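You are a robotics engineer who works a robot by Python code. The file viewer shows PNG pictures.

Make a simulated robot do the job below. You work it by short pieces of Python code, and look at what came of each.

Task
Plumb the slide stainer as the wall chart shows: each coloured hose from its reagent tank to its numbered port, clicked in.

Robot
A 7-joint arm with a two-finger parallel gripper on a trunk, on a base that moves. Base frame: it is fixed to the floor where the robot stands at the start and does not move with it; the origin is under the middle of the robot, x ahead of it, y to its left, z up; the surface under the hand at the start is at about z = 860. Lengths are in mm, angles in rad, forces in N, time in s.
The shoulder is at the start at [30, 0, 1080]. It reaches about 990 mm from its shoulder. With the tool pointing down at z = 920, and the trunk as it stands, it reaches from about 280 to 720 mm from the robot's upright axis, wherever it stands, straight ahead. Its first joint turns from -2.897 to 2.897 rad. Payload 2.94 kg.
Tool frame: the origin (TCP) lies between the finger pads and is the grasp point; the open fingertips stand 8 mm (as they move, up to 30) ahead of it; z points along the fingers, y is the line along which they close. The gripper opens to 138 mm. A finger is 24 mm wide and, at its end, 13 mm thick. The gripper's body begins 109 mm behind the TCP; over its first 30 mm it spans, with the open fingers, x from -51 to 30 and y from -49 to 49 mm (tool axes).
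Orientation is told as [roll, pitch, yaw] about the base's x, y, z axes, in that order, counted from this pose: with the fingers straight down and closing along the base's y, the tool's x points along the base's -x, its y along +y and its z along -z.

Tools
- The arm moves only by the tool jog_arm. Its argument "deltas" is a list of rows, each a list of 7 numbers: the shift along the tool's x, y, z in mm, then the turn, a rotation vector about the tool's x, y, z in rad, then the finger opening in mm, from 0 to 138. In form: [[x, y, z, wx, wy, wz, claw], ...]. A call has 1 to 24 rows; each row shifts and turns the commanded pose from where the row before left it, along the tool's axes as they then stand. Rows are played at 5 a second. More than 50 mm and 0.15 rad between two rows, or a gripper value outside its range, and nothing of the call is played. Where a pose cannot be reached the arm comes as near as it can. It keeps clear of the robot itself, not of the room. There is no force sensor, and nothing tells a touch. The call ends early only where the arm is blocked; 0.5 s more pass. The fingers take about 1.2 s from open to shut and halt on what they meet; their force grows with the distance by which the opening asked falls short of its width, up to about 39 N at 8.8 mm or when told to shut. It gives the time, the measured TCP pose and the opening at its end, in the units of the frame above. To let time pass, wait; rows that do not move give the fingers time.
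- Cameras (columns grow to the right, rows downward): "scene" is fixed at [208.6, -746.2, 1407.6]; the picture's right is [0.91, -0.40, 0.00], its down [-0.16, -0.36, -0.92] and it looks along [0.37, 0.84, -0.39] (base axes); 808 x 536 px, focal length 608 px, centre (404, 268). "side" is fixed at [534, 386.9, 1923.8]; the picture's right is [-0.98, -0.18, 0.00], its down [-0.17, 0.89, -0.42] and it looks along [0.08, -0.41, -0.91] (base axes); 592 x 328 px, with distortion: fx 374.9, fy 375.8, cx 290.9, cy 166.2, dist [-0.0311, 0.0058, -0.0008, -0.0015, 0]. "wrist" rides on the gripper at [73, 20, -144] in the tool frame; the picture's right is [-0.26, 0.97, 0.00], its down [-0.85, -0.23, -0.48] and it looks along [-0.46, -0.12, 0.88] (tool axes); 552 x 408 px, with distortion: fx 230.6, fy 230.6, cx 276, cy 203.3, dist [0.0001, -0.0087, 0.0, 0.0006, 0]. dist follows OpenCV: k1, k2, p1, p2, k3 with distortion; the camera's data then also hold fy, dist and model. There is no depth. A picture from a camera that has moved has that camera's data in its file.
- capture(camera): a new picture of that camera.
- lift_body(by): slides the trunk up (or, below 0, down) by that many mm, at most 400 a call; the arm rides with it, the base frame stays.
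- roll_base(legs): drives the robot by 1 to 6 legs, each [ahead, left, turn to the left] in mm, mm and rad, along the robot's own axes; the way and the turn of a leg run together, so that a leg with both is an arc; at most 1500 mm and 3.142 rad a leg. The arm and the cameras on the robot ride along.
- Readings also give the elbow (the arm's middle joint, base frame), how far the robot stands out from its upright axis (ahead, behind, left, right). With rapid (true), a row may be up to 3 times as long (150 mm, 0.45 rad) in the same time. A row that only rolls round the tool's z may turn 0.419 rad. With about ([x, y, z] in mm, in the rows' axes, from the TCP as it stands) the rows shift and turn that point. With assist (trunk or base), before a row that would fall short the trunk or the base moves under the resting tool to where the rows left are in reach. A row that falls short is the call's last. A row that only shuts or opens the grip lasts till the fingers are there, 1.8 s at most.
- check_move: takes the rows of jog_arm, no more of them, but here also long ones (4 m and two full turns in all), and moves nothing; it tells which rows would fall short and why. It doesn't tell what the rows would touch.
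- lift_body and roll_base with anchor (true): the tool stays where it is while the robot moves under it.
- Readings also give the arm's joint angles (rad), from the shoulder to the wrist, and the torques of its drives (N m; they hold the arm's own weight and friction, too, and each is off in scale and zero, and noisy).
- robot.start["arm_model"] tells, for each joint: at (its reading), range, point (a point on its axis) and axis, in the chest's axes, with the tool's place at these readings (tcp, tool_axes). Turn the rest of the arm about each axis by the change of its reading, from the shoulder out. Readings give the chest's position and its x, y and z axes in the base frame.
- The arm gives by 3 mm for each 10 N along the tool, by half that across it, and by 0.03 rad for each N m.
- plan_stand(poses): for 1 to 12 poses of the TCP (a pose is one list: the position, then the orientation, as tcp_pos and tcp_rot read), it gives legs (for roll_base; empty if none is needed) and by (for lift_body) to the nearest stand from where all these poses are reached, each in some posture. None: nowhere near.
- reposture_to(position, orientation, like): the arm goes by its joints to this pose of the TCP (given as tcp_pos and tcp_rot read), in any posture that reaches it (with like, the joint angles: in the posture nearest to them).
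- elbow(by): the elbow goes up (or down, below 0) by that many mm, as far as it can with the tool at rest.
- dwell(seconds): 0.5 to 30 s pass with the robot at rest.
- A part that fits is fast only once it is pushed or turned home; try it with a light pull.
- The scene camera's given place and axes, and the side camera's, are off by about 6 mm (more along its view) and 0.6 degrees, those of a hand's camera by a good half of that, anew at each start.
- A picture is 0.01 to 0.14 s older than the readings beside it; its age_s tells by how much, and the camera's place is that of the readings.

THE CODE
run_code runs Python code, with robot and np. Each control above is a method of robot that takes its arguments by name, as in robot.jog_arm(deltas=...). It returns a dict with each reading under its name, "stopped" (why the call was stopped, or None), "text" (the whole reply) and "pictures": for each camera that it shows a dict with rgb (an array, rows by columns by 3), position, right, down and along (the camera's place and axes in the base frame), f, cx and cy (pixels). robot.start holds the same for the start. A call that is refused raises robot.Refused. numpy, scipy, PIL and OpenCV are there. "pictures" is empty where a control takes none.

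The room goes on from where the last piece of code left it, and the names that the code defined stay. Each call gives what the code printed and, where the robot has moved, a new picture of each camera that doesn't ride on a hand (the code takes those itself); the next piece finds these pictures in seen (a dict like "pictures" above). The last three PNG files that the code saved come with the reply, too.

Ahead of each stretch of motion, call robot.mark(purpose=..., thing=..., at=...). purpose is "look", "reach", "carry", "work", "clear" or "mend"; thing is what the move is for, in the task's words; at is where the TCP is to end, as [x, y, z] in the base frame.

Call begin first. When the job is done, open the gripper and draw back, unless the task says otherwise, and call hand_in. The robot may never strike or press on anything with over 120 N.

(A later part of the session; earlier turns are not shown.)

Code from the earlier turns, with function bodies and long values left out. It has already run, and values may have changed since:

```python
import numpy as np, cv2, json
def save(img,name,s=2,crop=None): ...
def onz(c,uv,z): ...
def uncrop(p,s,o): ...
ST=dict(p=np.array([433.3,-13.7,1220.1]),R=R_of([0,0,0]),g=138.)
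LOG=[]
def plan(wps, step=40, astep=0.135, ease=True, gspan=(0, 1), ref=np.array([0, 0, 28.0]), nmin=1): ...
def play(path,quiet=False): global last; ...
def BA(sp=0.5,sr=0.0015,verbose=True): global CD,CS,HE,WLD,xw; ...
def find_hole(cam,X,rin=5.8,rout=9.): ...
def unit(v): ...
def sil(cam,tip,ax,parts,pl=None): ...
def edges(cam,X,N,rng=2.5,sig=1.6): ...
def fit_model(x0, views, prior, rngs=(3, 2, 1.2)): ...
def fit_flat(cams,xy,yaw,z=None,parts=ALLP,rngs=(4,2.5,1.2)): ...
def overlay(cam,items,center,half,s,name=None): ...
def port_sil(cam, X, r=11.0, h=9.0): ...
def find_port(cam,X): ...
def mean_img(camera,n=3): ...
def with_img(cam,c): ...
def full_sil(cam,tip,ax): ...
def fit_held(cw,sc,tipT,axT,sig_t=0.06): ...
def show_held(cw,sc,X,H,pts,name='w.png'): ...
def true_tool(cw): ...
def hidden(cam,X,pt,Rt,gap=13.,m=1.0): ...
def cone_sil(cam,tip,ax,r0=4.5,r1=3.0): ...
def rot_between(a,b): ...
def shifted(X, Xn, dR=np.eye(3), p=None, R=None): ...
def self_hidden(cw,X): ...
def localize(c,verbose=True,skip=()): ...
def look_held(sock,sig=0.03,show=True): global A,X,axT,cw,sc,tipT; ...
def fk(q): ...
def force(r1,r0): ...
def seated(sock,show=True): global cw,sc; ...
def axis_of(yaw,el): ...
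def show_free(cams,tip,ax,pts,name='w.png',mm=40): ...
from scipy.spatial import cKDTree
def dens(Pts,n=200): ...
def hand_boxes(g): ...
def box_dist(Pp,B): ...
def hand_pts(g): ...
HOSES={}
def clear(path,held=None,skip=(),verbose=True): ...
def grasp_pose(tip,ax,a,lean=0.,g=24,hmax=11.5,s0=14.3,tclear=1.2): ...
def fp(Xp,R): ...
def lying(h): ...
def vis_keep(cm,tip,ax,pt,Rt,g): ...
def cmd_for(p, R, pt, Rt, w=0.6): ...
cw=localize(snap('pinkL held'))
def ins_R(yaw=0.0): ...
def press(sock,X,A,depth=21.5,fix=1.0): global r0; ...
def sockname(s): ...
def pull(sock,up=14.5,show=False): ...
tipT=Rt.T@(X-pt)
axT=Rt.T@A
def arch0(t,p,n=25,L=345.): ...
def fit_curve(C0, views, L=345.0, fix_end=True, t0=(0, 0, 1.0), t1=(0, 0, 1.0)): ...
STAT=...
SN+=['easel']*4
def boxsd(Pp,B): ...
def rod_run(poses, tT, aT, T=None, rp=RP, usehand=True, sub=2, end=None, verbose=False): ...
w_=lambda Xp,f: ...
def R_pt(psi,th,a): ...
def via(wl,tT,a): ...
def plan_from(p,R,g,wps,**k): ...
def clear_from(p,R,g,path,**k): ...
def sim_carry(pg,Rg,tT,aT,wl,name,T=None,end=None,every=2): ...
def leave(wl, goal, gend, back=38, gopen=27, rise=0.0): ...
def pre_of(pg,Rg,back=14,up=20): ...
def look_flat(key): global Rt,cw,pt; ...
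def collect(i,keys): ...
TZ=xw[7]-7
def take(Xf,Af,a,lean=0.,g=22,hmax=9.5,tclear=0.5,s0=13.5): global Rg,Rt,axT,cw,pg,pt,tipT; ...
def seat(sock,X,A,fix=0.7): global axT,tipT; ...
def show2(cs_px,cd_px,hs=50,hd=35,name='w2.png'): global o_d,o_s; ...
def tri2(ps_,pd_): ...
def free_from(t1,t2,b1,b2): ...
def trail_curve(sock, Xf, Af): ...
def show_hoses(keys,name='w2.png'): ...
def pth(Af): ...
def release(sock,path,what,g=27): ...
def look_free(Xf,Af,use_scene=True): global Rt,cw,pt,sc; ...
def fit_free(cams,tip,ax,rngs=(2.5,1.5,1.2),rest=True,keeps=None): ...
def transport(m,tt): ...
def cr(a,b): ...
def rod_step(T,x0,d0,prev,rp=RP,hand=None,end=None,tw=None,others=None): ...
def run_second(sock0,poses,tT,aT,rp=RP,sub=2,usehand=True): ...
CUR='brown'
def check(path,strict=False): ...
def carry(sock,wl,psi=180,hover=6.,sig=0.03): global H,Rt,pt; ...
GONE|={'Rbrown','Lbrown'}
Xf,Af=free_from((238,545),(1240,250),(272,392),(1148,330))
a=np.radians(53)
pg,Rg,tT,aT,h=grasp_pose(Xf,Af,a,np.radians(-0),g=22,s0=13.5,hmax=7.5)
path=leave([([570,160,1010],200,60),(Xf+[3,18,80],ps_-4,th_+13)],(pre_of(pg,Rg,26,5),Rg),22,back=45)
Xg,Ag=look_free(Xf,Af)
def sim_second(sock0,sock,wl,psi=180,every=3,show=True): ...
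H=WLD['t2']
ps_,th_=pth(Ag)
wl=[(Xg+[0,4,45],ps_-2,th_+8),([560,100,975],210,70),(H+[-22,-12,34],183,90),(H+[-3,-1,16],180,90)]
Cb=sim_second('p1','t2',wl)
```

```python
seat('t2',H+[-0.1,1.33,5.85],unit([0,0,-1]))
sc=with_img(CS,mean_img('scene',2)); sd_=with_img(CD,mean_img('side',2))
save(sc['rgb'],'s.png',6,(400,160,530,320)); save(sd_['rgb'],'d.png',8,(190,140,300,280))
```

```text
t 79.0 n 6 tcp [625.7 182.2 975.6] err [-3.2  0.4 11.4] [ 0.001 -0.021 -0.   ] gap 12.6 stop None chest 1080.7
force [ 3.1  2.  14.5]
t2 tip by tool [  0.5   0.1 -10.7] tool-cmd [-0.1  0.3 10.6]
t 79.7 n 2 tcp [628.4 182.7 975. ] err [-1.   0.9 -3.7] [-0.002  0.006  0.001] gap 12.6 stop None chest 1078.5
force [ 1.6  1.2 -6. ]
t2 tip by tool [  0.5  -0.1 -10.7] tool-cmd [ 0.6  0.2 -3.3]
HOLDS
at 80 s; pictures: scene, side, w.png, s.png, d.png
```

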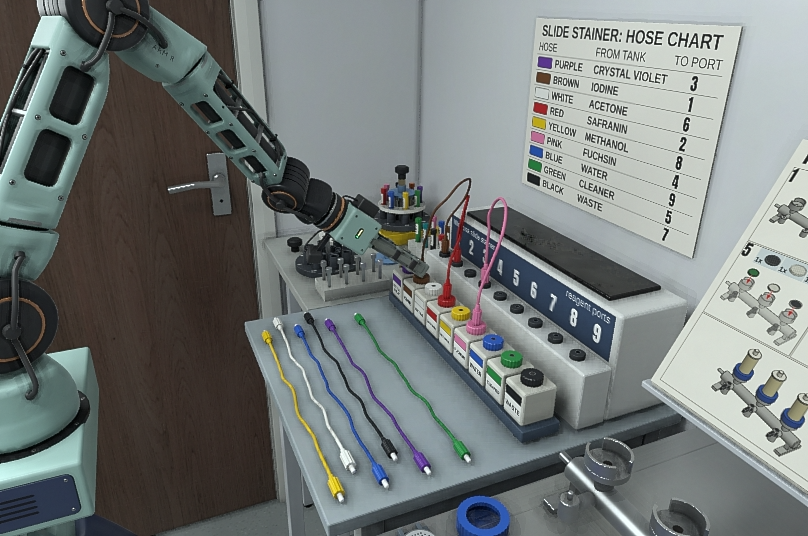

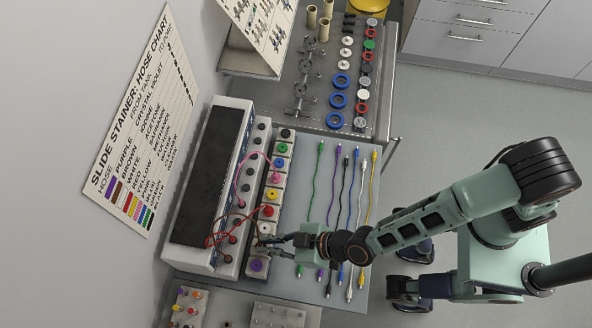

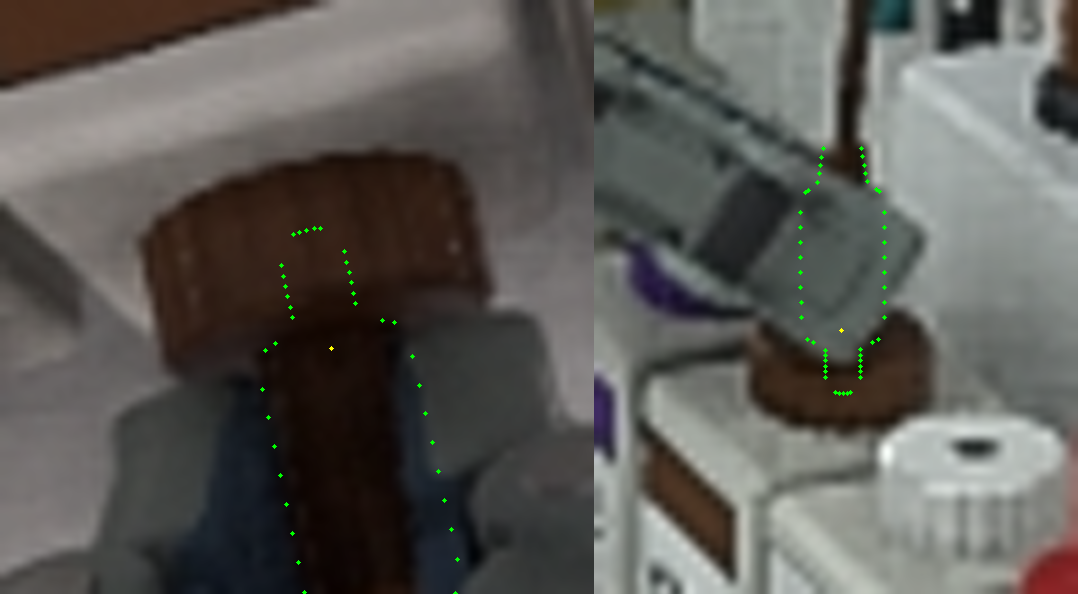

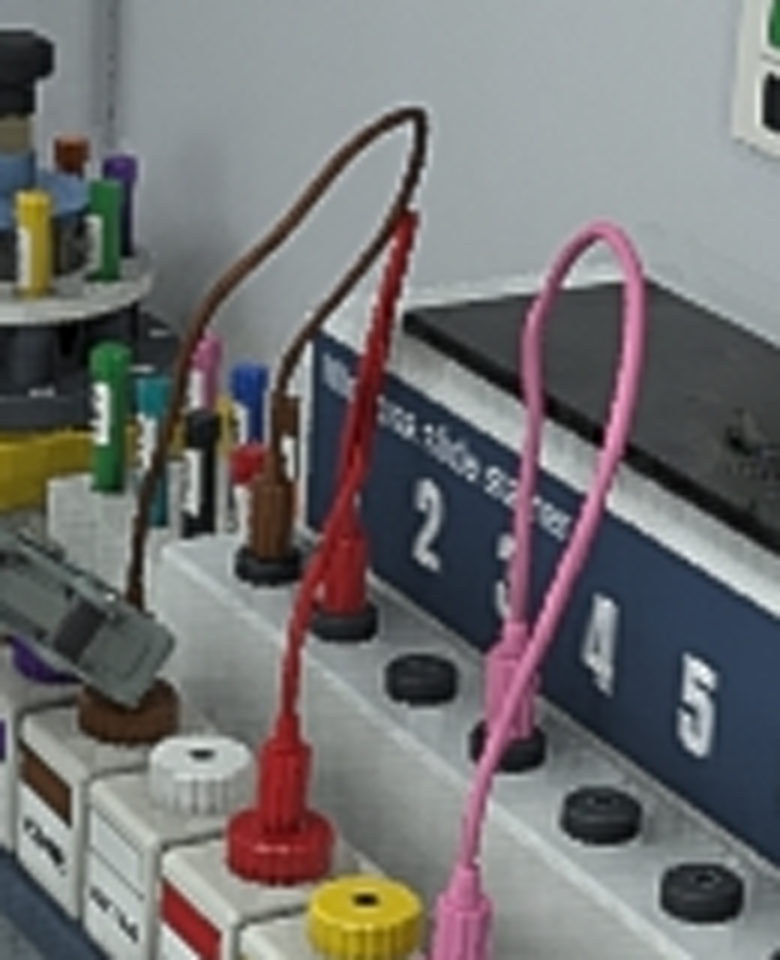

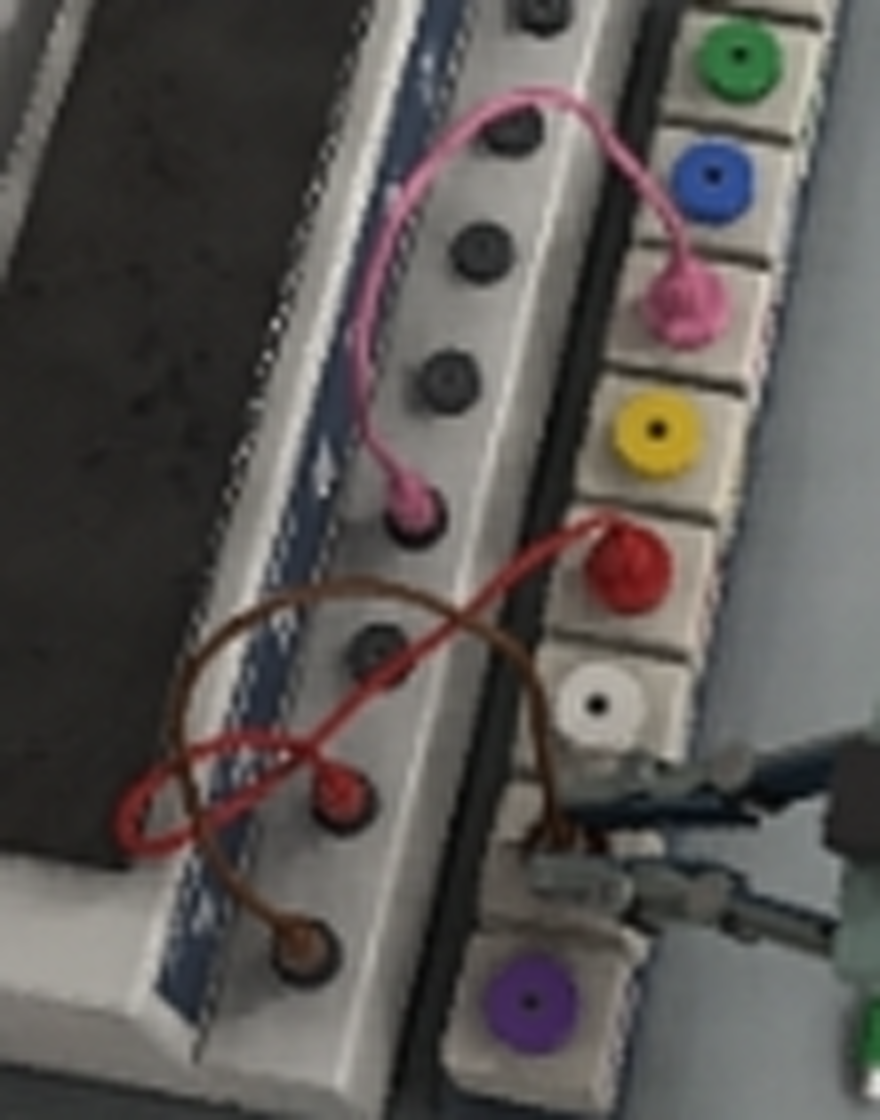

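```python
us=lambda L:np.array([uncrop(p,6,(400,160)) for p in L]); ud=lambda L:np.array([uncrop(p,8,(190,140)) for p in L])
Cb=fit_curve(arch0('t2','p1',13)+np.outer(np.sin(np.linspace(0,np.pi,13))**2,[25,-35,-5]),[(sc,us([(138,540),(160,450),(185,355),(215,297),(280,235),(340,160),(395,120),(420,118),(412,180),(375,245),(320,320),(285,380),(275,430)])),(sd_,ud([(552,800),(542,720),(520,660),(460,615),(390,590),(330,585),(260,608),(200,660),(178,720),(190,800),(220,875),(270,920)]))]); print(Cb.round(0))
Cr=fit_curve(dens(HOSES['red'],19),[(sc,us([(290,680),(300,620),(330,540),(358,460),(380,360),(398,280),(407,218),(375,320),(352,430)])),(sd_,ud([(605,520),(550,545),(490,597),(420,660),(350,722),(290,780),(220,820),(150,847),(122,825),(160,775),(230,742),(295,745)]))]); print(Cr.round(0))
HOSES['brown']=dens(Cb,60); HOSES['red']=dens(Cr,60)
```

```text
[[ 650.  182.  981.]
 [ 651.  176. 1009.]
 [ 653.  168. 1037.]
 [ 657.  160. 1064.]
 [ 670.  153. 1089.]
 [ 691.  152. 1109.]
 [ 715.  160. 1122.]
 [ 738.  176. 1118.]
 [ 748.  194. 1099.]
 [ 748.  210. 1075.]
 [ 740.  223. 1051.]
 [ 730.  231. 1025.]
 [ 724.  232.  997.]]
[[ 651.   82.  981.]
 [ 656.   88.  998.]
 [ 667.   99. 1009.]
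 [ 678.  114. 1014.]
 [ 690.  129. 1014.]
 [ 701.  145. 1012.]
 [ 712.  161. 1011.]
 [ 723.  177. 1011.]
 [ 734.  192. 1014.]
 [ 745.  207. 1021.]
 [ 754.  219. 1033.]
 [ 762.  226. 1049.]
 [ 763.  223. 1067.]
 [ 755.  210. 1076.]
 [ 744.  197. 1070.]
 [ 734.  189. 1056.]
 [ 728.  184. 1038.]
 [ 725.  182. 1019.]
 [ 724.  181. 1000.]]
at 80 s; pictures: none, as the robot has not moved
```

```python
def ins_clear(sock,a_,psis,gs=(14,27),skip=()):
    t=np.array([np.sin(a_),0,np.cos(a_)]);u=np.array([np.cos(a_),0,-np.sin(a_)]); tT=(np.array([12,0,26.8])@t+13.5)*t+(np.array([-12,0,26.8])@u+5.8)*u
    for ps in psis:
        R=R_pt(ps,90,a_); p=WLD[sock]-[0,0,11]-R@tT; s=''
        for g in gs:
            Hp=p+hand_pts(g)@R.T; d=box_dist(Hp,STAT); d[:,[3,6+int(sock[1])-1]]=99 if True else 0; j=d.min(0).argmin()
            hs=sorted((round(box_dist((v-p)@R,hand_boxes(g)).min()-2.5),k) for k,v in HOSES.items() if k not in skip)[:3]
            s+=' | g%d %s %d %s'%(g,SN[j],d.min(),[x for x in hs if x[0]<20])
        print(sock,'a',round(np.degrees(a_)),'psi',ps,s)
for a_ in (38,45): ins_clear('p5',np.radians(a_),(170,180,235,245,255))
for a_ in (35,42): ins_clear('p3',np.radians(a_),(190,205,215,225,235))
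```

```text
p5 a 38 psi 170  | g14 machine 19 [(18, 'pink')] | g27 machine 18 [(12, 'pink')]
p5 a 38 psi 180  | g14 machine 23 [(11, 'pink')] | g27 machine 23 [(9, 'pink')]
p5 a 38 psi 235  | g14 machine 10 [(-1, 'pink')] | g27 machine 4 [(-1, 'pink')]
p5 a 38 psi 245  | g14 machine 7 [(-7, 'pink')] | g27 machine 1 [(-6, 'pink')]
p5 a 38 psi 255  | g14 machine 4 [(-8, 'pink')] | g27 machine -2 [(-8, 'pink')]
p5 a 45 psi 170  | g14 machine 19 [(19, 'pink')] | g27 machine 18 [(12, 'pink'), (17, 'red')]
p5 a 45 psi 180  | g14 machine 23 [(15, 'pink')] | g27 machine 23 [(11, 'pink')]
p5 a 45 psi 235  | g14 machine 10 [(-5, 'pink')] | g27 machine 4 [(-2, 'pink')]
p5 a 45 psi 245  | g14 machine 8 [(-7, 'pink')] | g27 machine 2 [(-8, 'pink')]
p5 a 45 psi 255  | g14 machine 4 [(-3, 'pink')] | g27 machine -1 [(-3, 'pink')]
p3 a 35 psi 190  | g14 machine 20 [(-8, 'red'), (-6, 'brown'), (18, 'pink')] | g27 machine 18 [(-8, 'brown'), (-5, 'red'), (12, 'pink')]
p3 a 35 psi 205  | g14 machine 15 [(-10, 'red'), (9, 'brown'), (14, 'pink')] | g27 machine 13 [(-6, 'red'), (6, 'brown'), (7, 'pink')]
p3 a 35 psi 215  | g14 machine 13 [(-12, 'red'), (7, 'pink'), (19, 'brown')] | g27 machine 9 [(-8, 'red'), (3, 'pink'), (18, 'brown')]
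p3 a 35 psi 225  | g14 machine 11 [(-11, 'red'), (-1, 'pink')] | g27 machine 7 [(-11, 'red'), (-2, 'pink')]
p3 a 35 psi 235  | g14 machine 10 [(-9, 'pink'), (-5, 'red')] | g27 machine 4 [(-12, 'red'), (-9, 'pink')]
p3 a 42 psi 190  | g14 machine 19 [(-7, 'red'), (-2, 'brown'), (18, 'pink')] | g27 machine 18 [(-4, 'red'), (-2, 'brown'), (12, 'pink')]
p3 a 42 psi 205  | g14 machine 15 [(-8, 'red'), (14, 'pink'), (15, 'brown')] | g27 machine 12 [(-5, 'red'), (8, 'pink'), (14, 'brown')]
p3 a 42 psi 215  | g14 machine 13 [(-11, 'red'), (10, 'pink')] | g27 machine 9 [(-6, 'red'), (3, 'pink')]
p3 a 42 psi 225  | g14 machine 11 [(-12, 'red'), (4, 'pink')] | g27 machine 6 [(-10, 'red'), (-2, 'pink')]
p3 a 42 psi 235  | g14 machine 10 [(-5, 'red'), (-3, 'pink')] | g27 machine 4 [(-12, 'red'), (-8, 'pink')]
at 80 s; pictures: none, as the robot has not moved
```

```python
a=np.radians(45); CUR='green'
pg,Rg,tT,aT,h=grasp_pose(WLD['Lgreen'],[0,1,0],a,0,g=21,s0=13.5,tclear=0.5)
H=WLD['p5']
for wl in ([([538,226,915],92,10),([555,175,1000],115,60),([610,70,1005],165,90),([680,37,990],173,90),(H+[-7,1,15],174,90)],):
    o,T=sim_carry(pg,Rg,tT,aT,wl+[(H+[0,0,6],174,90)],'green',every=3)
wlG=wl
path=leave([([570,185,990],150,55),([542,195,935],97,8)],(pre_of(pg,Rg),Rg),21,back=40); clear(path+[(pg,Rg,21)],skip=['green']); check(path)
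```

```text
static: 11(table) 38 59 67 71 78 83 88 91 92 90 87 83 78 73 67 62 51 42 23 13 -4(ledge)
 hoses: 33 45 63 63 65 70 70 68 66 64 63 63 64 65 64 55 48 28 23 27 22 21
0 [538. 230. 867.] far tip [ 538. -207.  867.] [ 0.   -1.    0.04] top [ 538. -205.  867.] []
3 [538. 222. 935.] far tip [ 537. -197.  867.] [-0.03 -1.    0.02] top [543. 159. 951.] []
6 [544. 203. 980.] far tip [ 538. -179.  864.] [-0.11 -0.98 -0.17] top [ 556.  146. 1016.] []
9 [ 554.  177. 1000.] far tip [ 541. -161.  862.] [-0.2  -0.91 -0.37] top [ 573.  116. 1055.] []
12 [ 567.  144. 1003.] far tip [ 540. -159.  861.] [-0.33 -0.85 -0.42] top [ 588.   93. 1070.] []
15 [ 588.  100. 1004.] far tip [ 540. -159.  861.] [-0.52 -0.68 -0.52] top [ 604.   59. 1082.] []
18 [643.  50. 999.] far tip [ 540. -159.  861.] [-0.75 -0.35 -0.56] top [ 648.   -0. 1084.] [(22, 'pink')]
21 [724.  32. 969.] far tip [ 539. -159.  861.] [-0.78 -0.25 -0.57] top [ 706.  -15. 1062.] [(22, 'pink')]
22 [724.  32. 952.] far tip [ 539. -159.  861.] [-0.79 -0.2  -0.58] top [ 703.  -33. 1050.] []
 static: 11(cap2) 30 46 53 57 59 60 61 61 62 62 61 60 58 56 54 51 49 41 31 1(table)
 hoses: 11 21 35 42 48 52 55 57 59 61 60 52 44 42 45 49 54 53 45 37 27
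20 every row is in reach
at 80 s; pictures: scene, side
```

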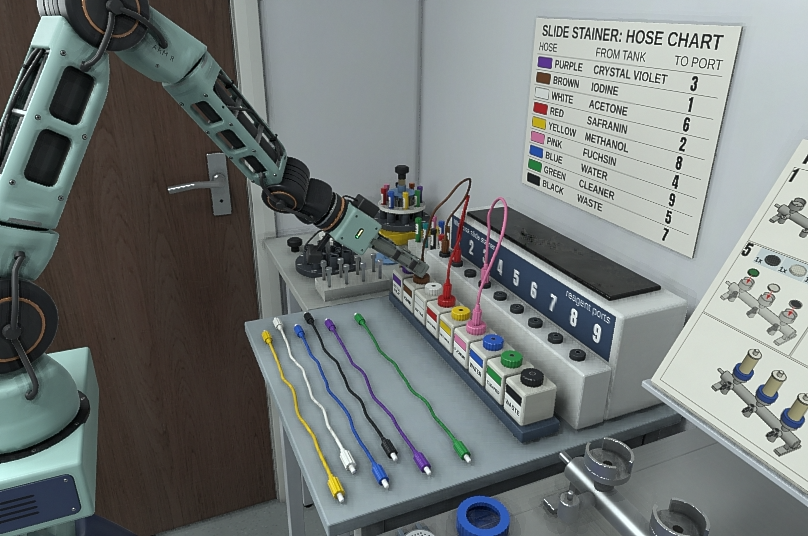

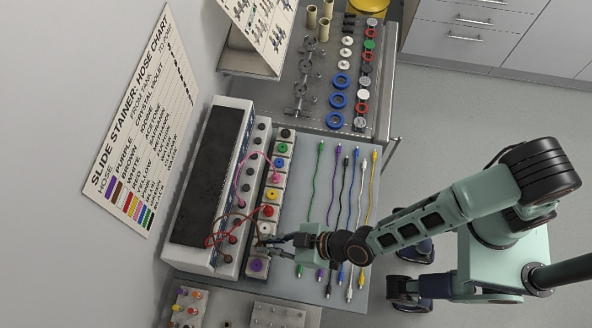

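```python
pg,Rg,tT,aT,h=grasp_pose(WLD['Lgreen'],[0,1,0],a,0,g=23,s0=13.5,tclear=0.5)
path=leave([([570,185,985],150,55),([542,195,930],97,8)],(pre_of(pg,Rg),Rg),23,back=40)
release('t2',path,'green hose, port end')
Xf,Af=look_flat('Lgreen')
```

```text
t 80.5 n 1 tcp [629.6 180.8 980.5] err [ 0.2 -1.   1.8] [-0.005  0.002 -0.   ] gap 26.4 stop None chest 1078.9
t 85.0 n 20 tcp [536.1 177.8 918.3] err [-2.2 -1.9 -0.1] [-0.002  0.004 -0.003] gap 23.4 stop None chest 1081.4
loc t1:0.1 t3:0.1 Lyellow:0.3 Lwhite:0.3 Lblue:1.4 Lblack:0.6 [ 0.124  0.595 -1.85  -0.     0.005  0.001]
Lgreen [537.915 229.533 867.007] moved [-0.3 -0.   0. ] [-0.005  1.     0.   ] med 0.2 tool-cmd [ 0.2 -0.8 -0.9]
at 85 s; pictures: scene, side, w.png
```

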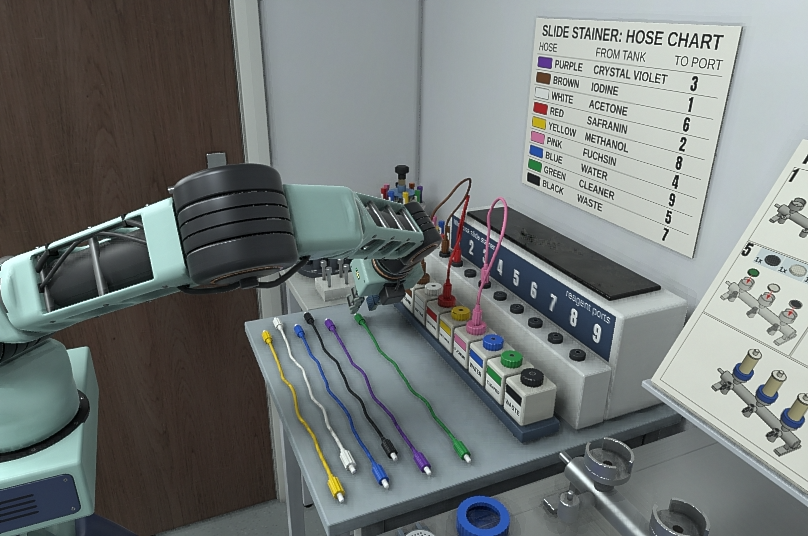

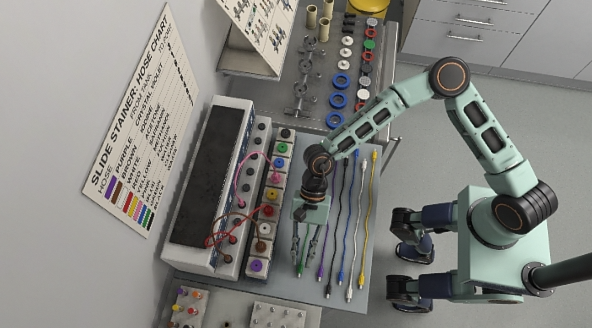

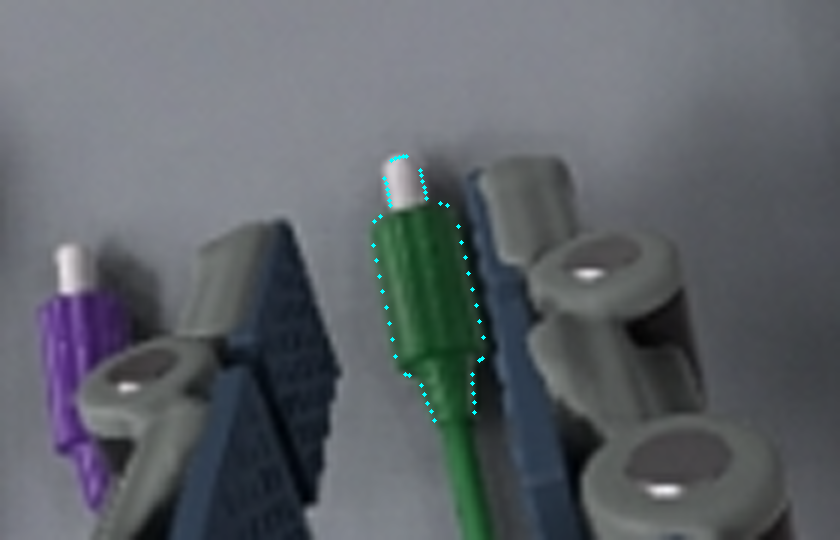

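```python
print(last['text'])
print([ (l[1]['elbow']) for l in LOG[-14:]])
```

```text
time: 85.0
tcp_pos: [536.1, 177.8, 918.3]
tcp_rot: [-0.006, 0.783, -1.578]
finger_gap: 23.4
joint angles: [0.829, 1.131, 1.244, 1.747, 2.787, -0.778, -1.269]
joint torques: [0.06, -15.16, 8.01, -4.1, 1.0, 0.25, -0.03]
elbow: [277.5, -225.1, 1221.7]
joints allow a turn about the tool's z of: [4.189, -2.269]
trunk travel left (down, up): [-300.0, 153.0]
robot x, y, heading: [2.1, -2.0, 0.006]
stands out: [587.0, 283.0, 283.0, 299.0]
chest position: [-0.5, -1.4, 1081.4]
chest axes: [[1.0, 0.0, 0.0001], [0.0, 1.0, -0.0001], [-0.0001, 0.0001, 1.0]]
[[295.6, 176.7, 1255.7], [294.0, 175.7, 1255.9], [179.7, 217.9, 1325.7], [182.8, 216.2, 1328.0], [181.3, 222.8, 1323.7], [178.7, 217.3, 1326.1], [283.4, 157.7, 1284.5], [282.9, 159.6, 1281.6], [282.9, 159.6, 1281.6], [177.4, 82.1, 1400.4], [191.7, 82.2, 1392.2], [188.3, 83.8, 1393.3], [188.5, 81.7, 1395.7], [277.5, -225.1, 1221.7]]
at 85 s; pictures: none, as the robot has not moved
```

```python
take(Xf,Af,a,g=23)
assert 11.5<last['finger_gap']<14.5
GONE|={'Rgreen','Lgreen','Lblue'}; del HOSES['green']
carry('p5',wlG,psi=174); save(cw['rgb'],'w2.png',2)
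```

```text
h 5.9
 static: 25 15 5(table) 1(table)
 hoses: 33 29 28 27
t 86.9 n 1 tcp [536.5 188.1 889.7] err [-1.5 -1.4  0.5] [ 0.003  0.    -0.   ] gap 12.9 stop None chest 1081.8
loc t1:0.1 p3:0.1 Lyellow:1.1 Lwhite:0.7 Lblue:1.0 Lblack:0.5 Lpurple:1.3 [-4.892 -0.141 -0.141 -0.    -0.009 -0.007]
in hand [14.4  0.7 44.1] [ 0.704 -0.007  0.71 ] planned [13.7  0.  44.2]
slip [-0.63  0.47 -0.09 -0.   -0.04]
 static: 11(table) 39 58 66 71 77 82 87 90 92 90 87 83 78 73 67 61 51 42 23 13
 hoses: 33 45 63 63 64 69 70 68 65 64 63 63 63 64 63 55 47 27 23 26 21
21 every row is in reach
t 91.6 n 21 tcp [ 699.8   34.4 1010.2] err [-3.1 -0.5 -0.2] [-0.    -0.003 -0.002] gap 12.9 stop None chest 1081.3
[0.696, 0.756, 1.147, 1.787, 1.503, -0.737, -1.768]
loc p3:0.2 t5:0.0 p5:0.2 p6:0.2 t7:0.1 p7:0.1 t8:0.1 p8:0.0 p9:0.1 [ 0.456  0.763  0.451 -0.    -0.001 -0.001]
p5 tip-hole [-0.1  -0.32  5.81] axis [-0.011 -0.003 -1.   ] slip [ 0.63 -0.3  -0.86  0.01 -0.01] sd [0.35 0.01] tool-cmd [-0.6 -0.8  0.4]
by grasp [-0.6   0.19  6.43] [ 0.     0.001 -1.   ]
at 92 s; pictures: scene, side, w.png, w2.png
```

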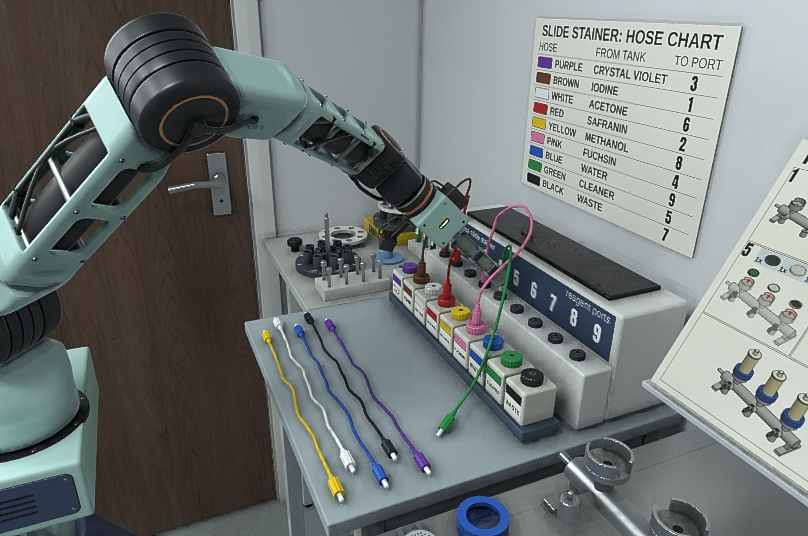

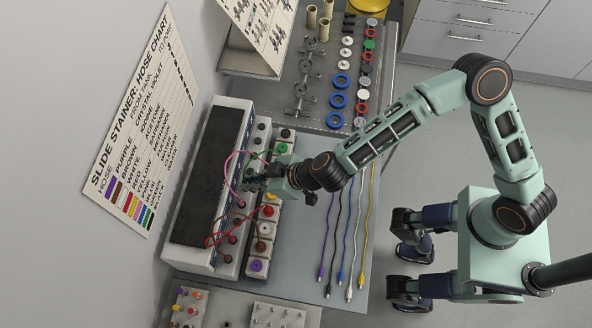

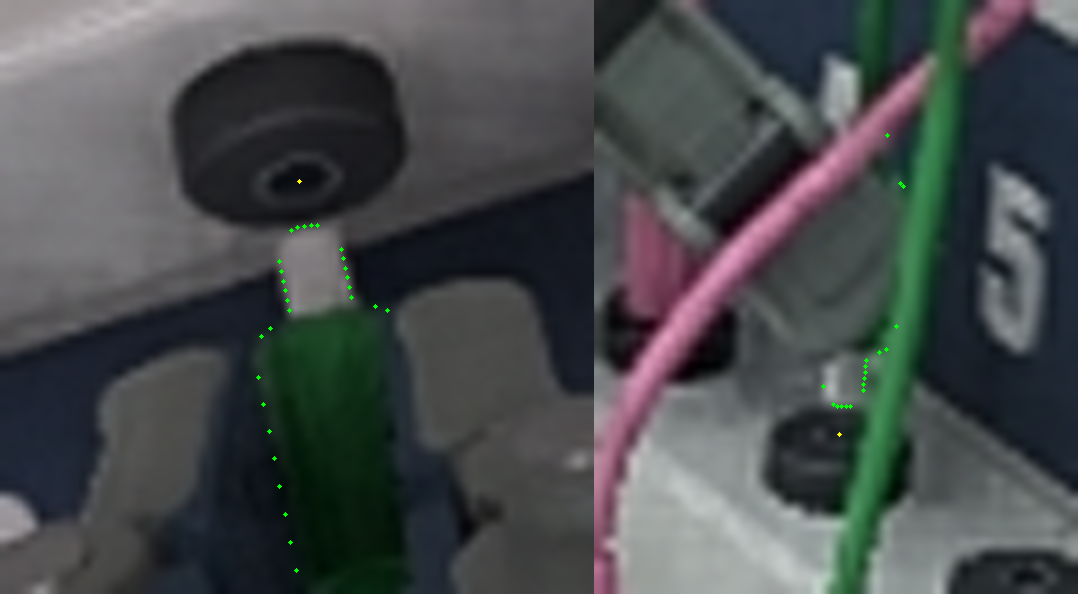

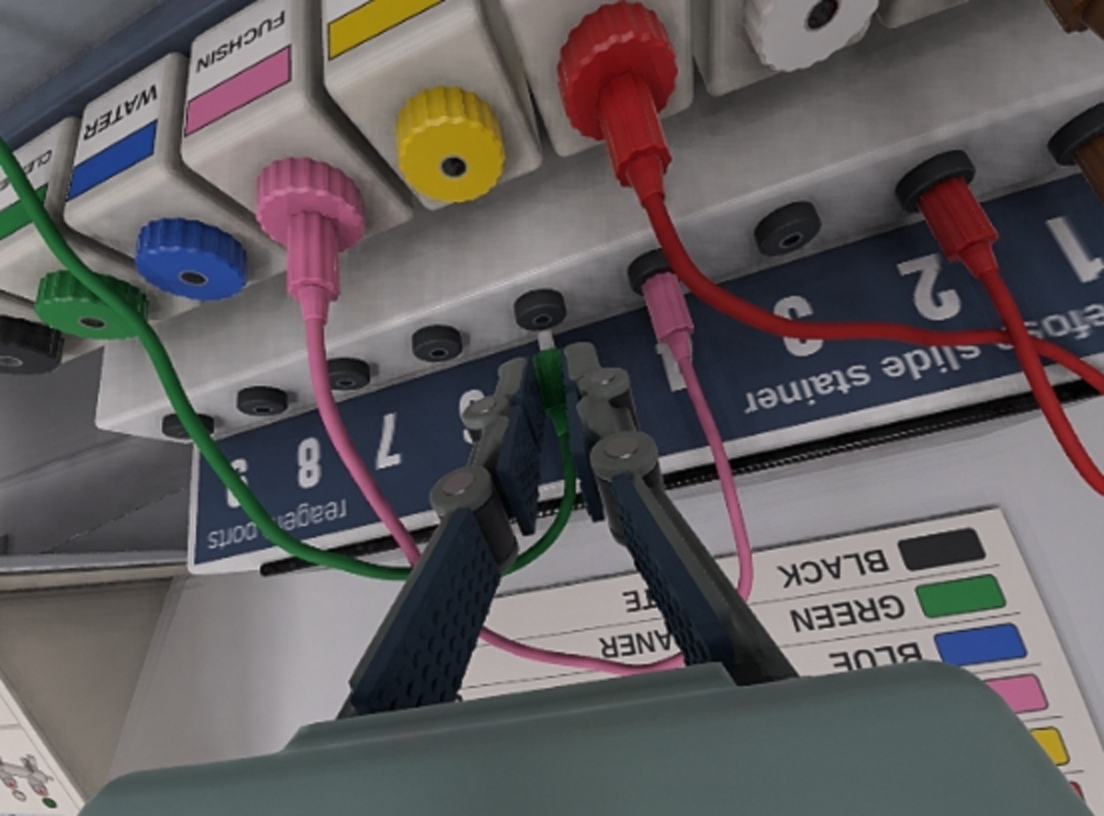

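```python
seat('p5',H+[-0.2,-0.3,5.9],unit([-0.005,-0.002,-1]))
sc=with_img(CS,mean_img('scene',2)); sd_=with_img(CD,mean_img('side',2)); show2((455,410),(305,165))
save(sc['rgb'],'s.png',5,(420,170,600,440))
```

```text
t 93.5 n 6 tcp [699.5  34.4 994.1] err [-2.9 -0.8 11.2] [-0.004 -0.017 -0.003] gap 12.5 stop None chest 1078.8
force [ 0.8 -0.4 16.7]
p5 tip by tool [  0.3  -0.3 -11.1] tool-cmd [-0.3 -0.9 10.5]
t 94.2 n 2 tcp [700.6  33.5 993.1] err [-2.3 -1.7 -4.3] [ 0.001  0.011 -0.002] gap 12.5 stop None chest 1077.8
force [-1.9  2.2 -4.2]
p5 tip by tool [  0.   -0.4 -11.1] tool-cmd [-0.1 -1.2 -3.5]
HOLDS
at 94 s; pictures: scene, side, w.png, w2.png, s.png
```

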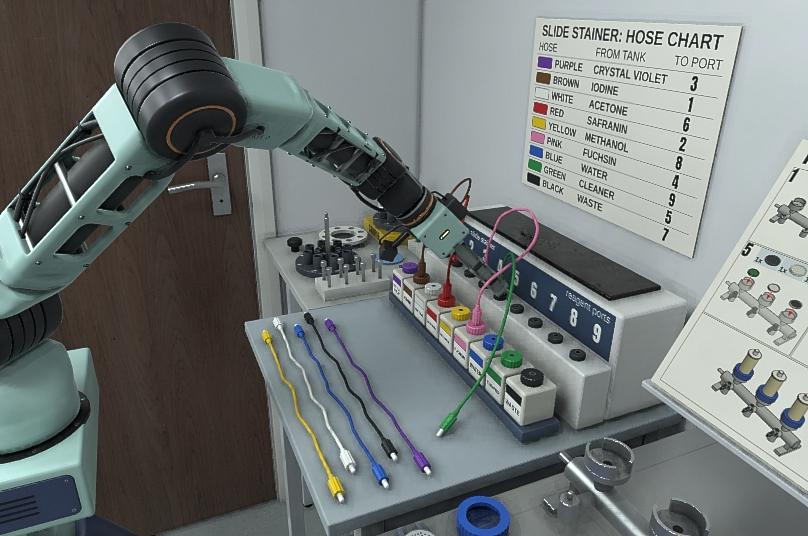

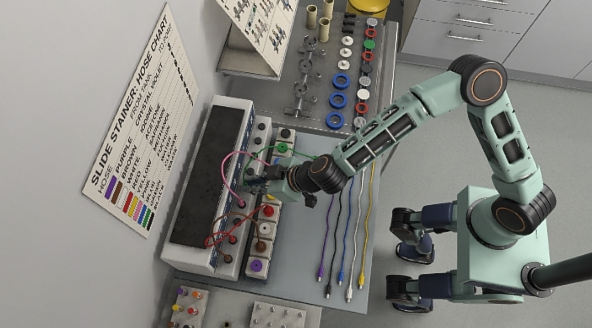

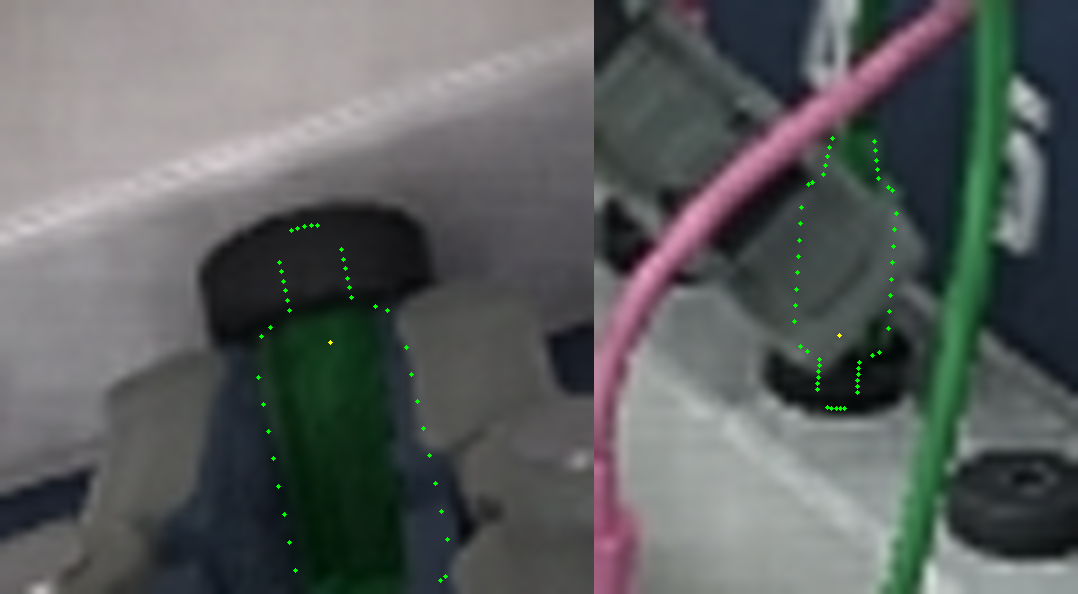

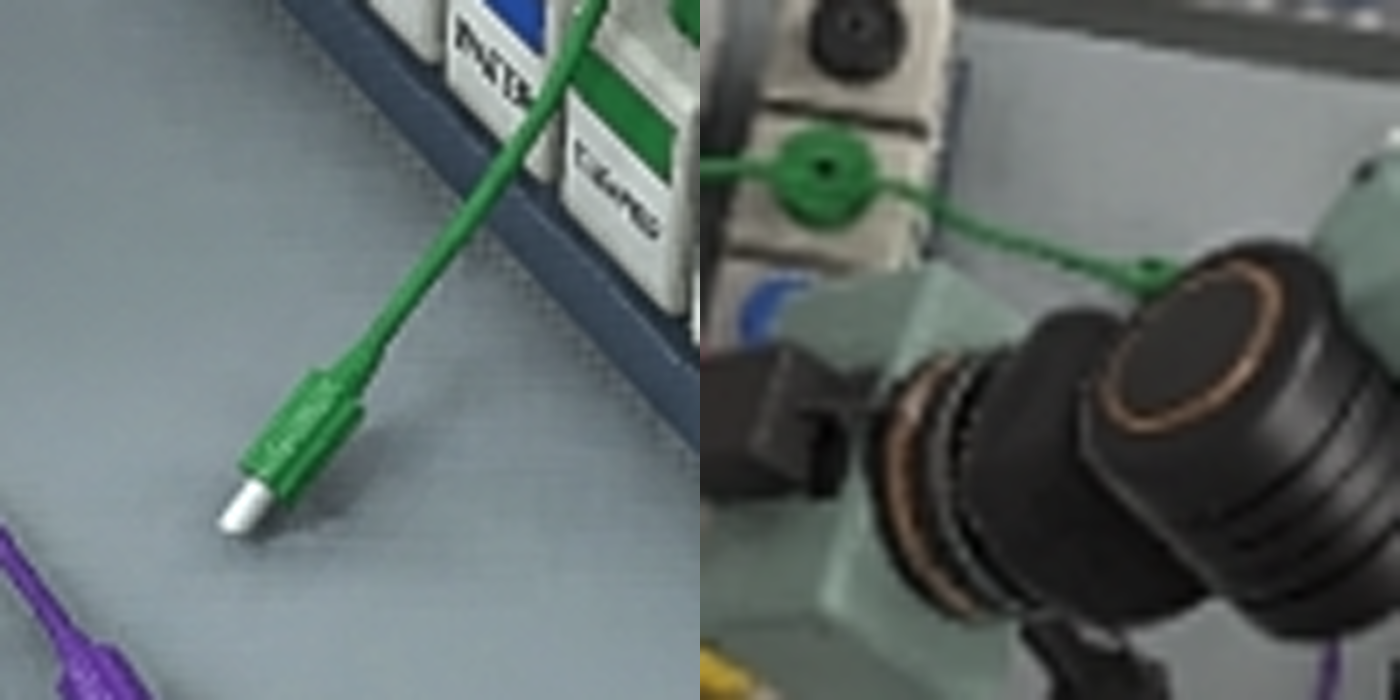

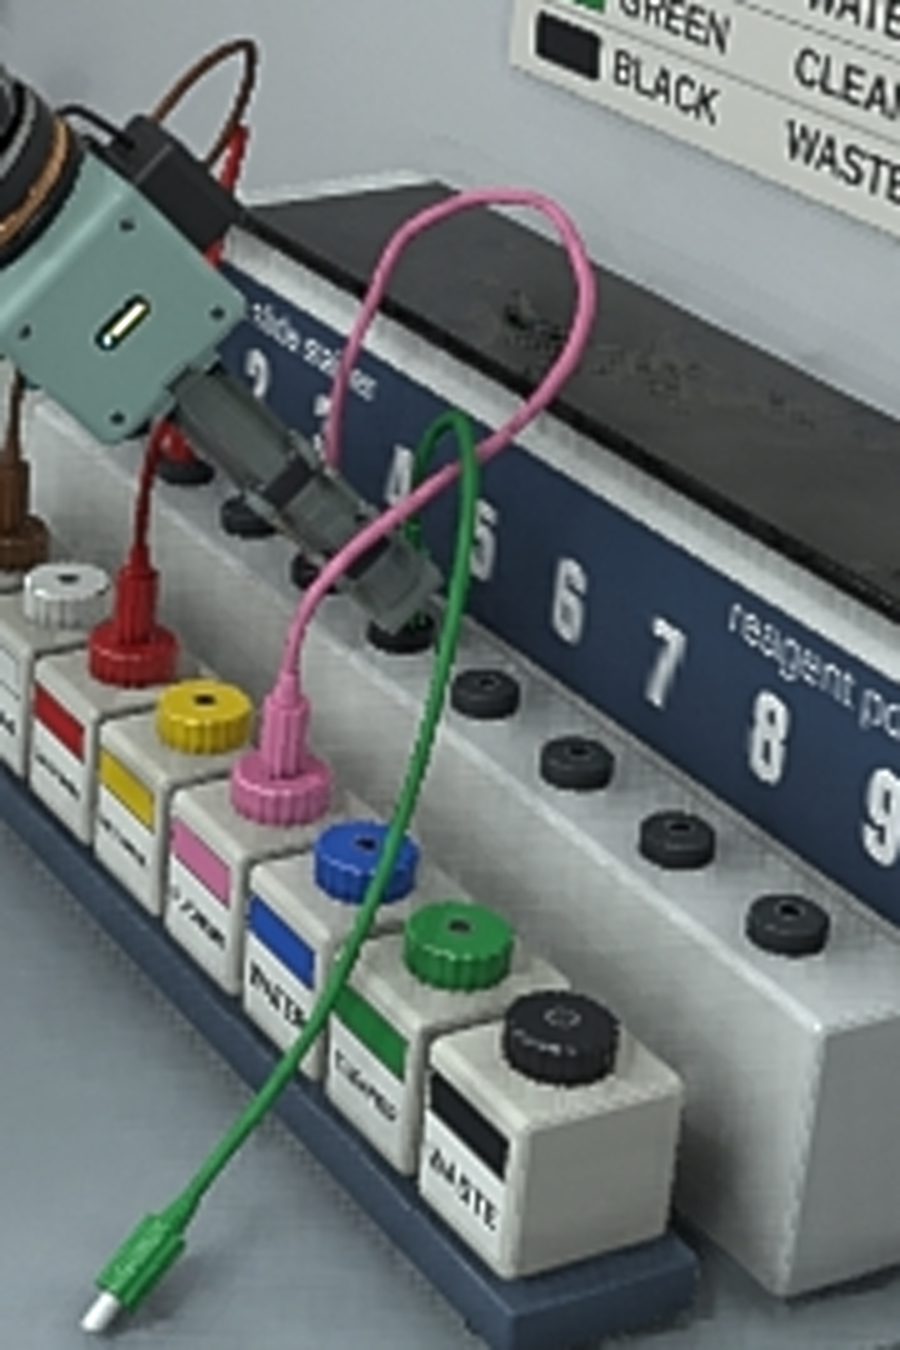

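```python
t_=onz(sc,uncrop((227,528),show2.k[0],o_s),TZ+2.8)[0]; b_=tri2((373,345),(1115,272)); print(t_,b_,np.linalg.norm(t_-b_))
Xf,Af,sd,pts=fit_free([sc],t_,t_-b_); Af=unit(Af+unit(t_-b_)); ps_,th_=pth(Af); print(Xf,Af,ps_,th_)
us=lambda L:np.array([uncrop(p,5,(420,170)) for p in L])
HOSES['green']=dens([WLD['p5']+[0,0,34],(722,25,1025),(712,0,1048),(698,-30,1045),(675,-70,1015),(640,-110,965),(595,-135,915),Xf-Af*44],60)
a=np.radians(50)
pg,Rg,tT,aT,h=grasp_pose(Xf,Af,a,0,g=26,s0=13.5,hmax=8.5)
path=leave([([610,20,1030],180,75),([560,-80,985],ps_,55),(Xf+[14,8,75],ps_,th_+12)],(pre_of(pg,Rg,30,5),Rg),26,back=50); clear(path+[(pg,Rg,26)]); check(path)
```

```text
[ 524.94  -140.777  862.807] [ 561.908 -130.01   888.01 ] 46.01921128626824
[ 525.804 -140.057  861.982] [-0.798 -0.229 -0.557] 196.01007533558163 33.831925534327056
 static: 22 43 65 76 86 79 71 68 66 59 47 12
 hoses: 9(green:10) 20 26 31 45 58 67 58 50 26 15 9(green:10)
11 every row is in reach
at 94 s; pictures: scene, side
```

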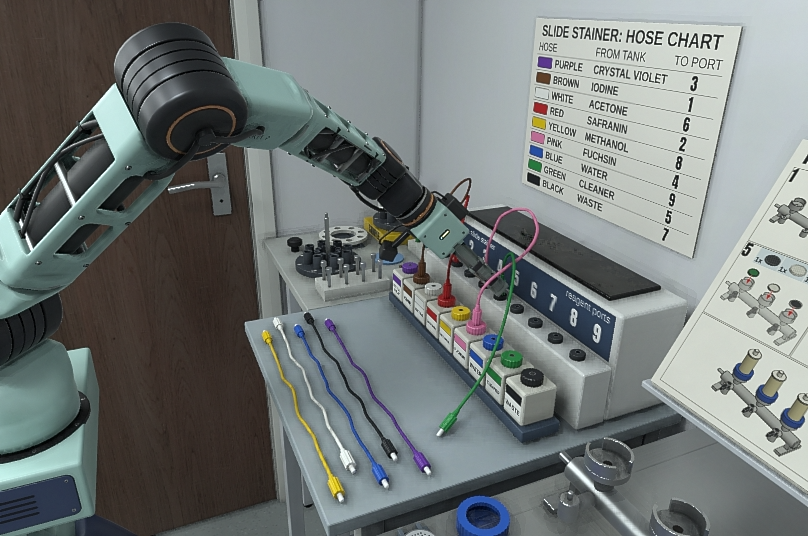

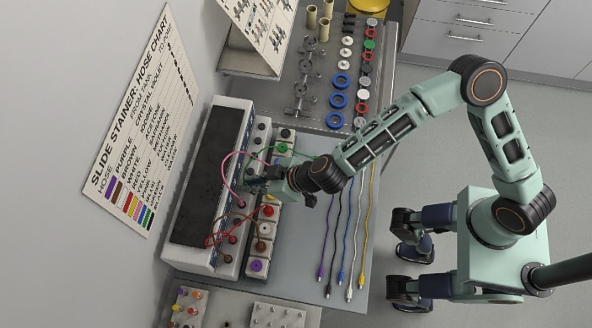

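```python
release('p5',path,'green hose, tank end')
Xg,Ag=look_free(Xf,Af)
```

```text
t 95.0 n 1 tcp [701.3  32.1 996.8] err [-1.6 -3.1 -0.6] [-0.001  0.002 -0.002] gap 27.8 stop None chest 1078.3
t 97.8 n 11 tcp [ 548.4 -134.8  935.8] err [-1.8 -2.7  0.4] [-0.005  0.005 -0.006] gap 26.5 stop None chest 1081.3
loc Rblue:1.6 Rblack:0.4 Rpurple:0.5 [-0.047 -0.221 -0.443 -0.    -0.     0.   ]
[ 526.2 -141.5  862.1] [-0.815 -0.24  -0.527] moved [ 0.4 -1.4  0.1] [-0.02 -0.01  0.03] sd [ 0.24  0.01  0.01 -0.    0.   -1.03 -0.5 ] tool-cmd [ 0.7 -3.3  1. ]
at 98 s; pictures: scene, side, w.png
```

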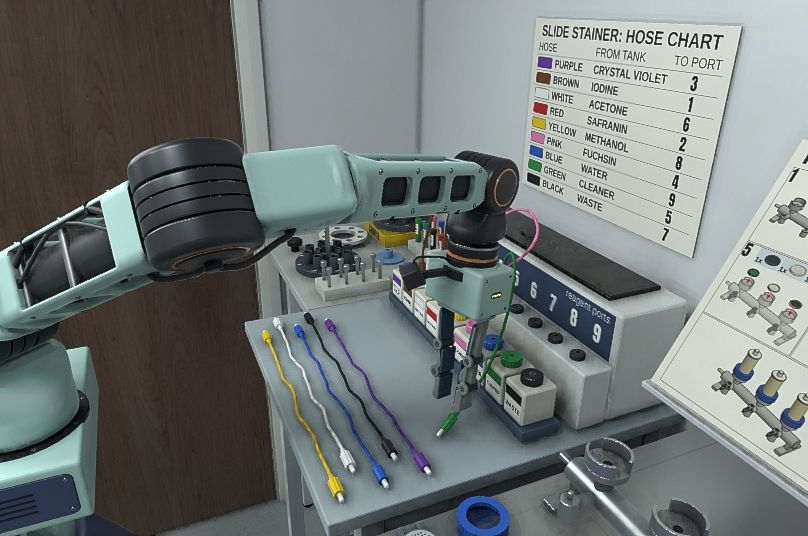

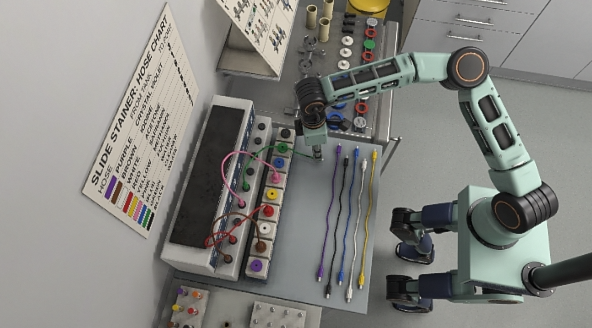

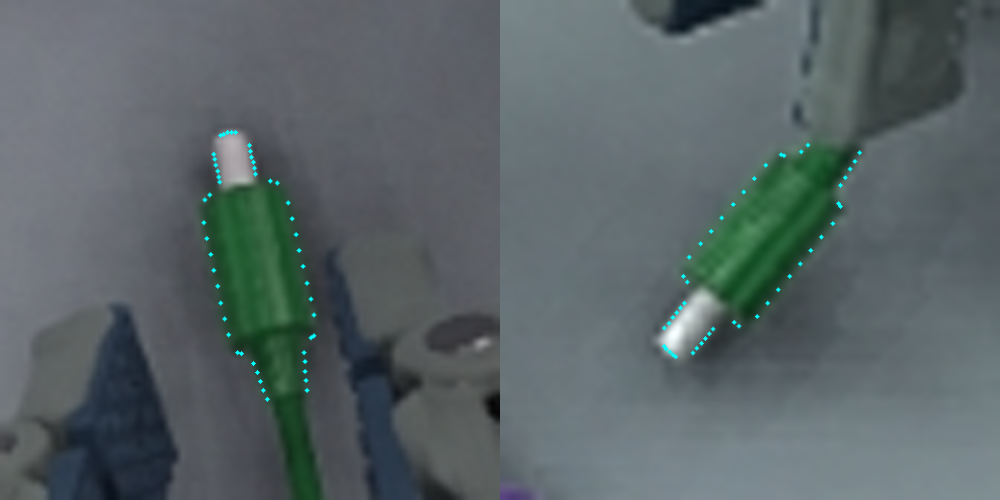

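```python
take(Xg,Ag,a,g=26,hmax=8.5,tclear=1.5,s0=14)
H=WLD['t8']; ps_,th_=pth(Ag)
for psi in (150,180,215):
    wl=[(Xg+[8,2,45],ps_,th_+10),([590,-128,980],(ps_+psi)/2,80),(H+[-8,-1,22],psi,90)]
    C=sim_second('p5','t8',wl,psi,every=30); print(psi,C[5::10].round(0).tolist())
```

```text
h 8.5
 static: 40 27 15 11(table)
 hoses: 58 51 46 44
t 99.8 n 1 tcp [ 546.6 -134.2  899. ] err [-2.1 -2.  -0.5] [-0.003  0.002 -0.001] gap 12.9 stop None chest 1081.3
loc Rblack:0.3 Rpurple:0.1 Lyellow:0.1 Lwhite:0.9 [ 0.077 -0.105  0.694  0.001 -0.    -0.005]
in hand [16.5 -0.2 39.9] [ 0.767 -0.002  0.642] planned [18.3  0.  41.1]
slip [ 0.49  0.31  0.75  0.   -0.04]
 static: 12 37 55 56 62 66 60 50 39 28 18 5(cap8) -6(cap8)
 hoses: 50 66 87 106 115 110 104 97 85 73 60 56 52
0 [ 527. -138.  862.] tw 1 top [ 711.  -13. 1051.] []
13 [ 651. -119.  936.] tw 45 top [ 682.  -47. 1119.] [(1, 'pink')]
150 [[650.0, -118.0, 1010.0], [652.0, -106.0, 1068.0], [668.0, -72.0, 1111.0], [696.0, -22.0, 1115.0], [717.0, 17.0, 1079.0], [724.0, 32.0, 1022.0]]
 static: 12 36 55 56 62 66 56 35 18 5(cap8) -6(cap8)
 hoses: 49 65 87 107 116 109 101 87 71 70 70
0 [ 527. -138.  862.] tw 1 top [ 711.  -13. 1051.] []
11 [ 651. -119.  936.] tw 17 top [ 683.  -48. 1119.] [(2, 'pink')]
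180 [[650.0, -118.0, 1010.0], [654.0, -108.0, 1068.0], [671.0, -73.0, 1111.0], [697.0, -22.0, 1115.0], [717.0, 17.0, 1079.0], [724.0, 32.0, 1022.0]]
 static: 12 36 54 55 60 64 55 34 18 5(cap8) -6(cap8)
 hoses: 50 65 87 107 117 110 102 88 78 78 78
0 [ 527. -138.  862.] tw 1 top [ 711.  -13. 1051.] []
11 [ 651. -119.  936.] tw -17 top [ 686.  -49. 1119.] [(3, 'pink')]
215 [[651.0, -119.0, 1010.0], [657.0, -109.0, 1068.0], [674.0, -75.0, 1111.0], [698.0, -23.0, 1115.0], [716.0, 17.0, 1079.0], [723.0, 32.0, 1022.0]]
at 100 s; pictures: scene, side, w.png
```

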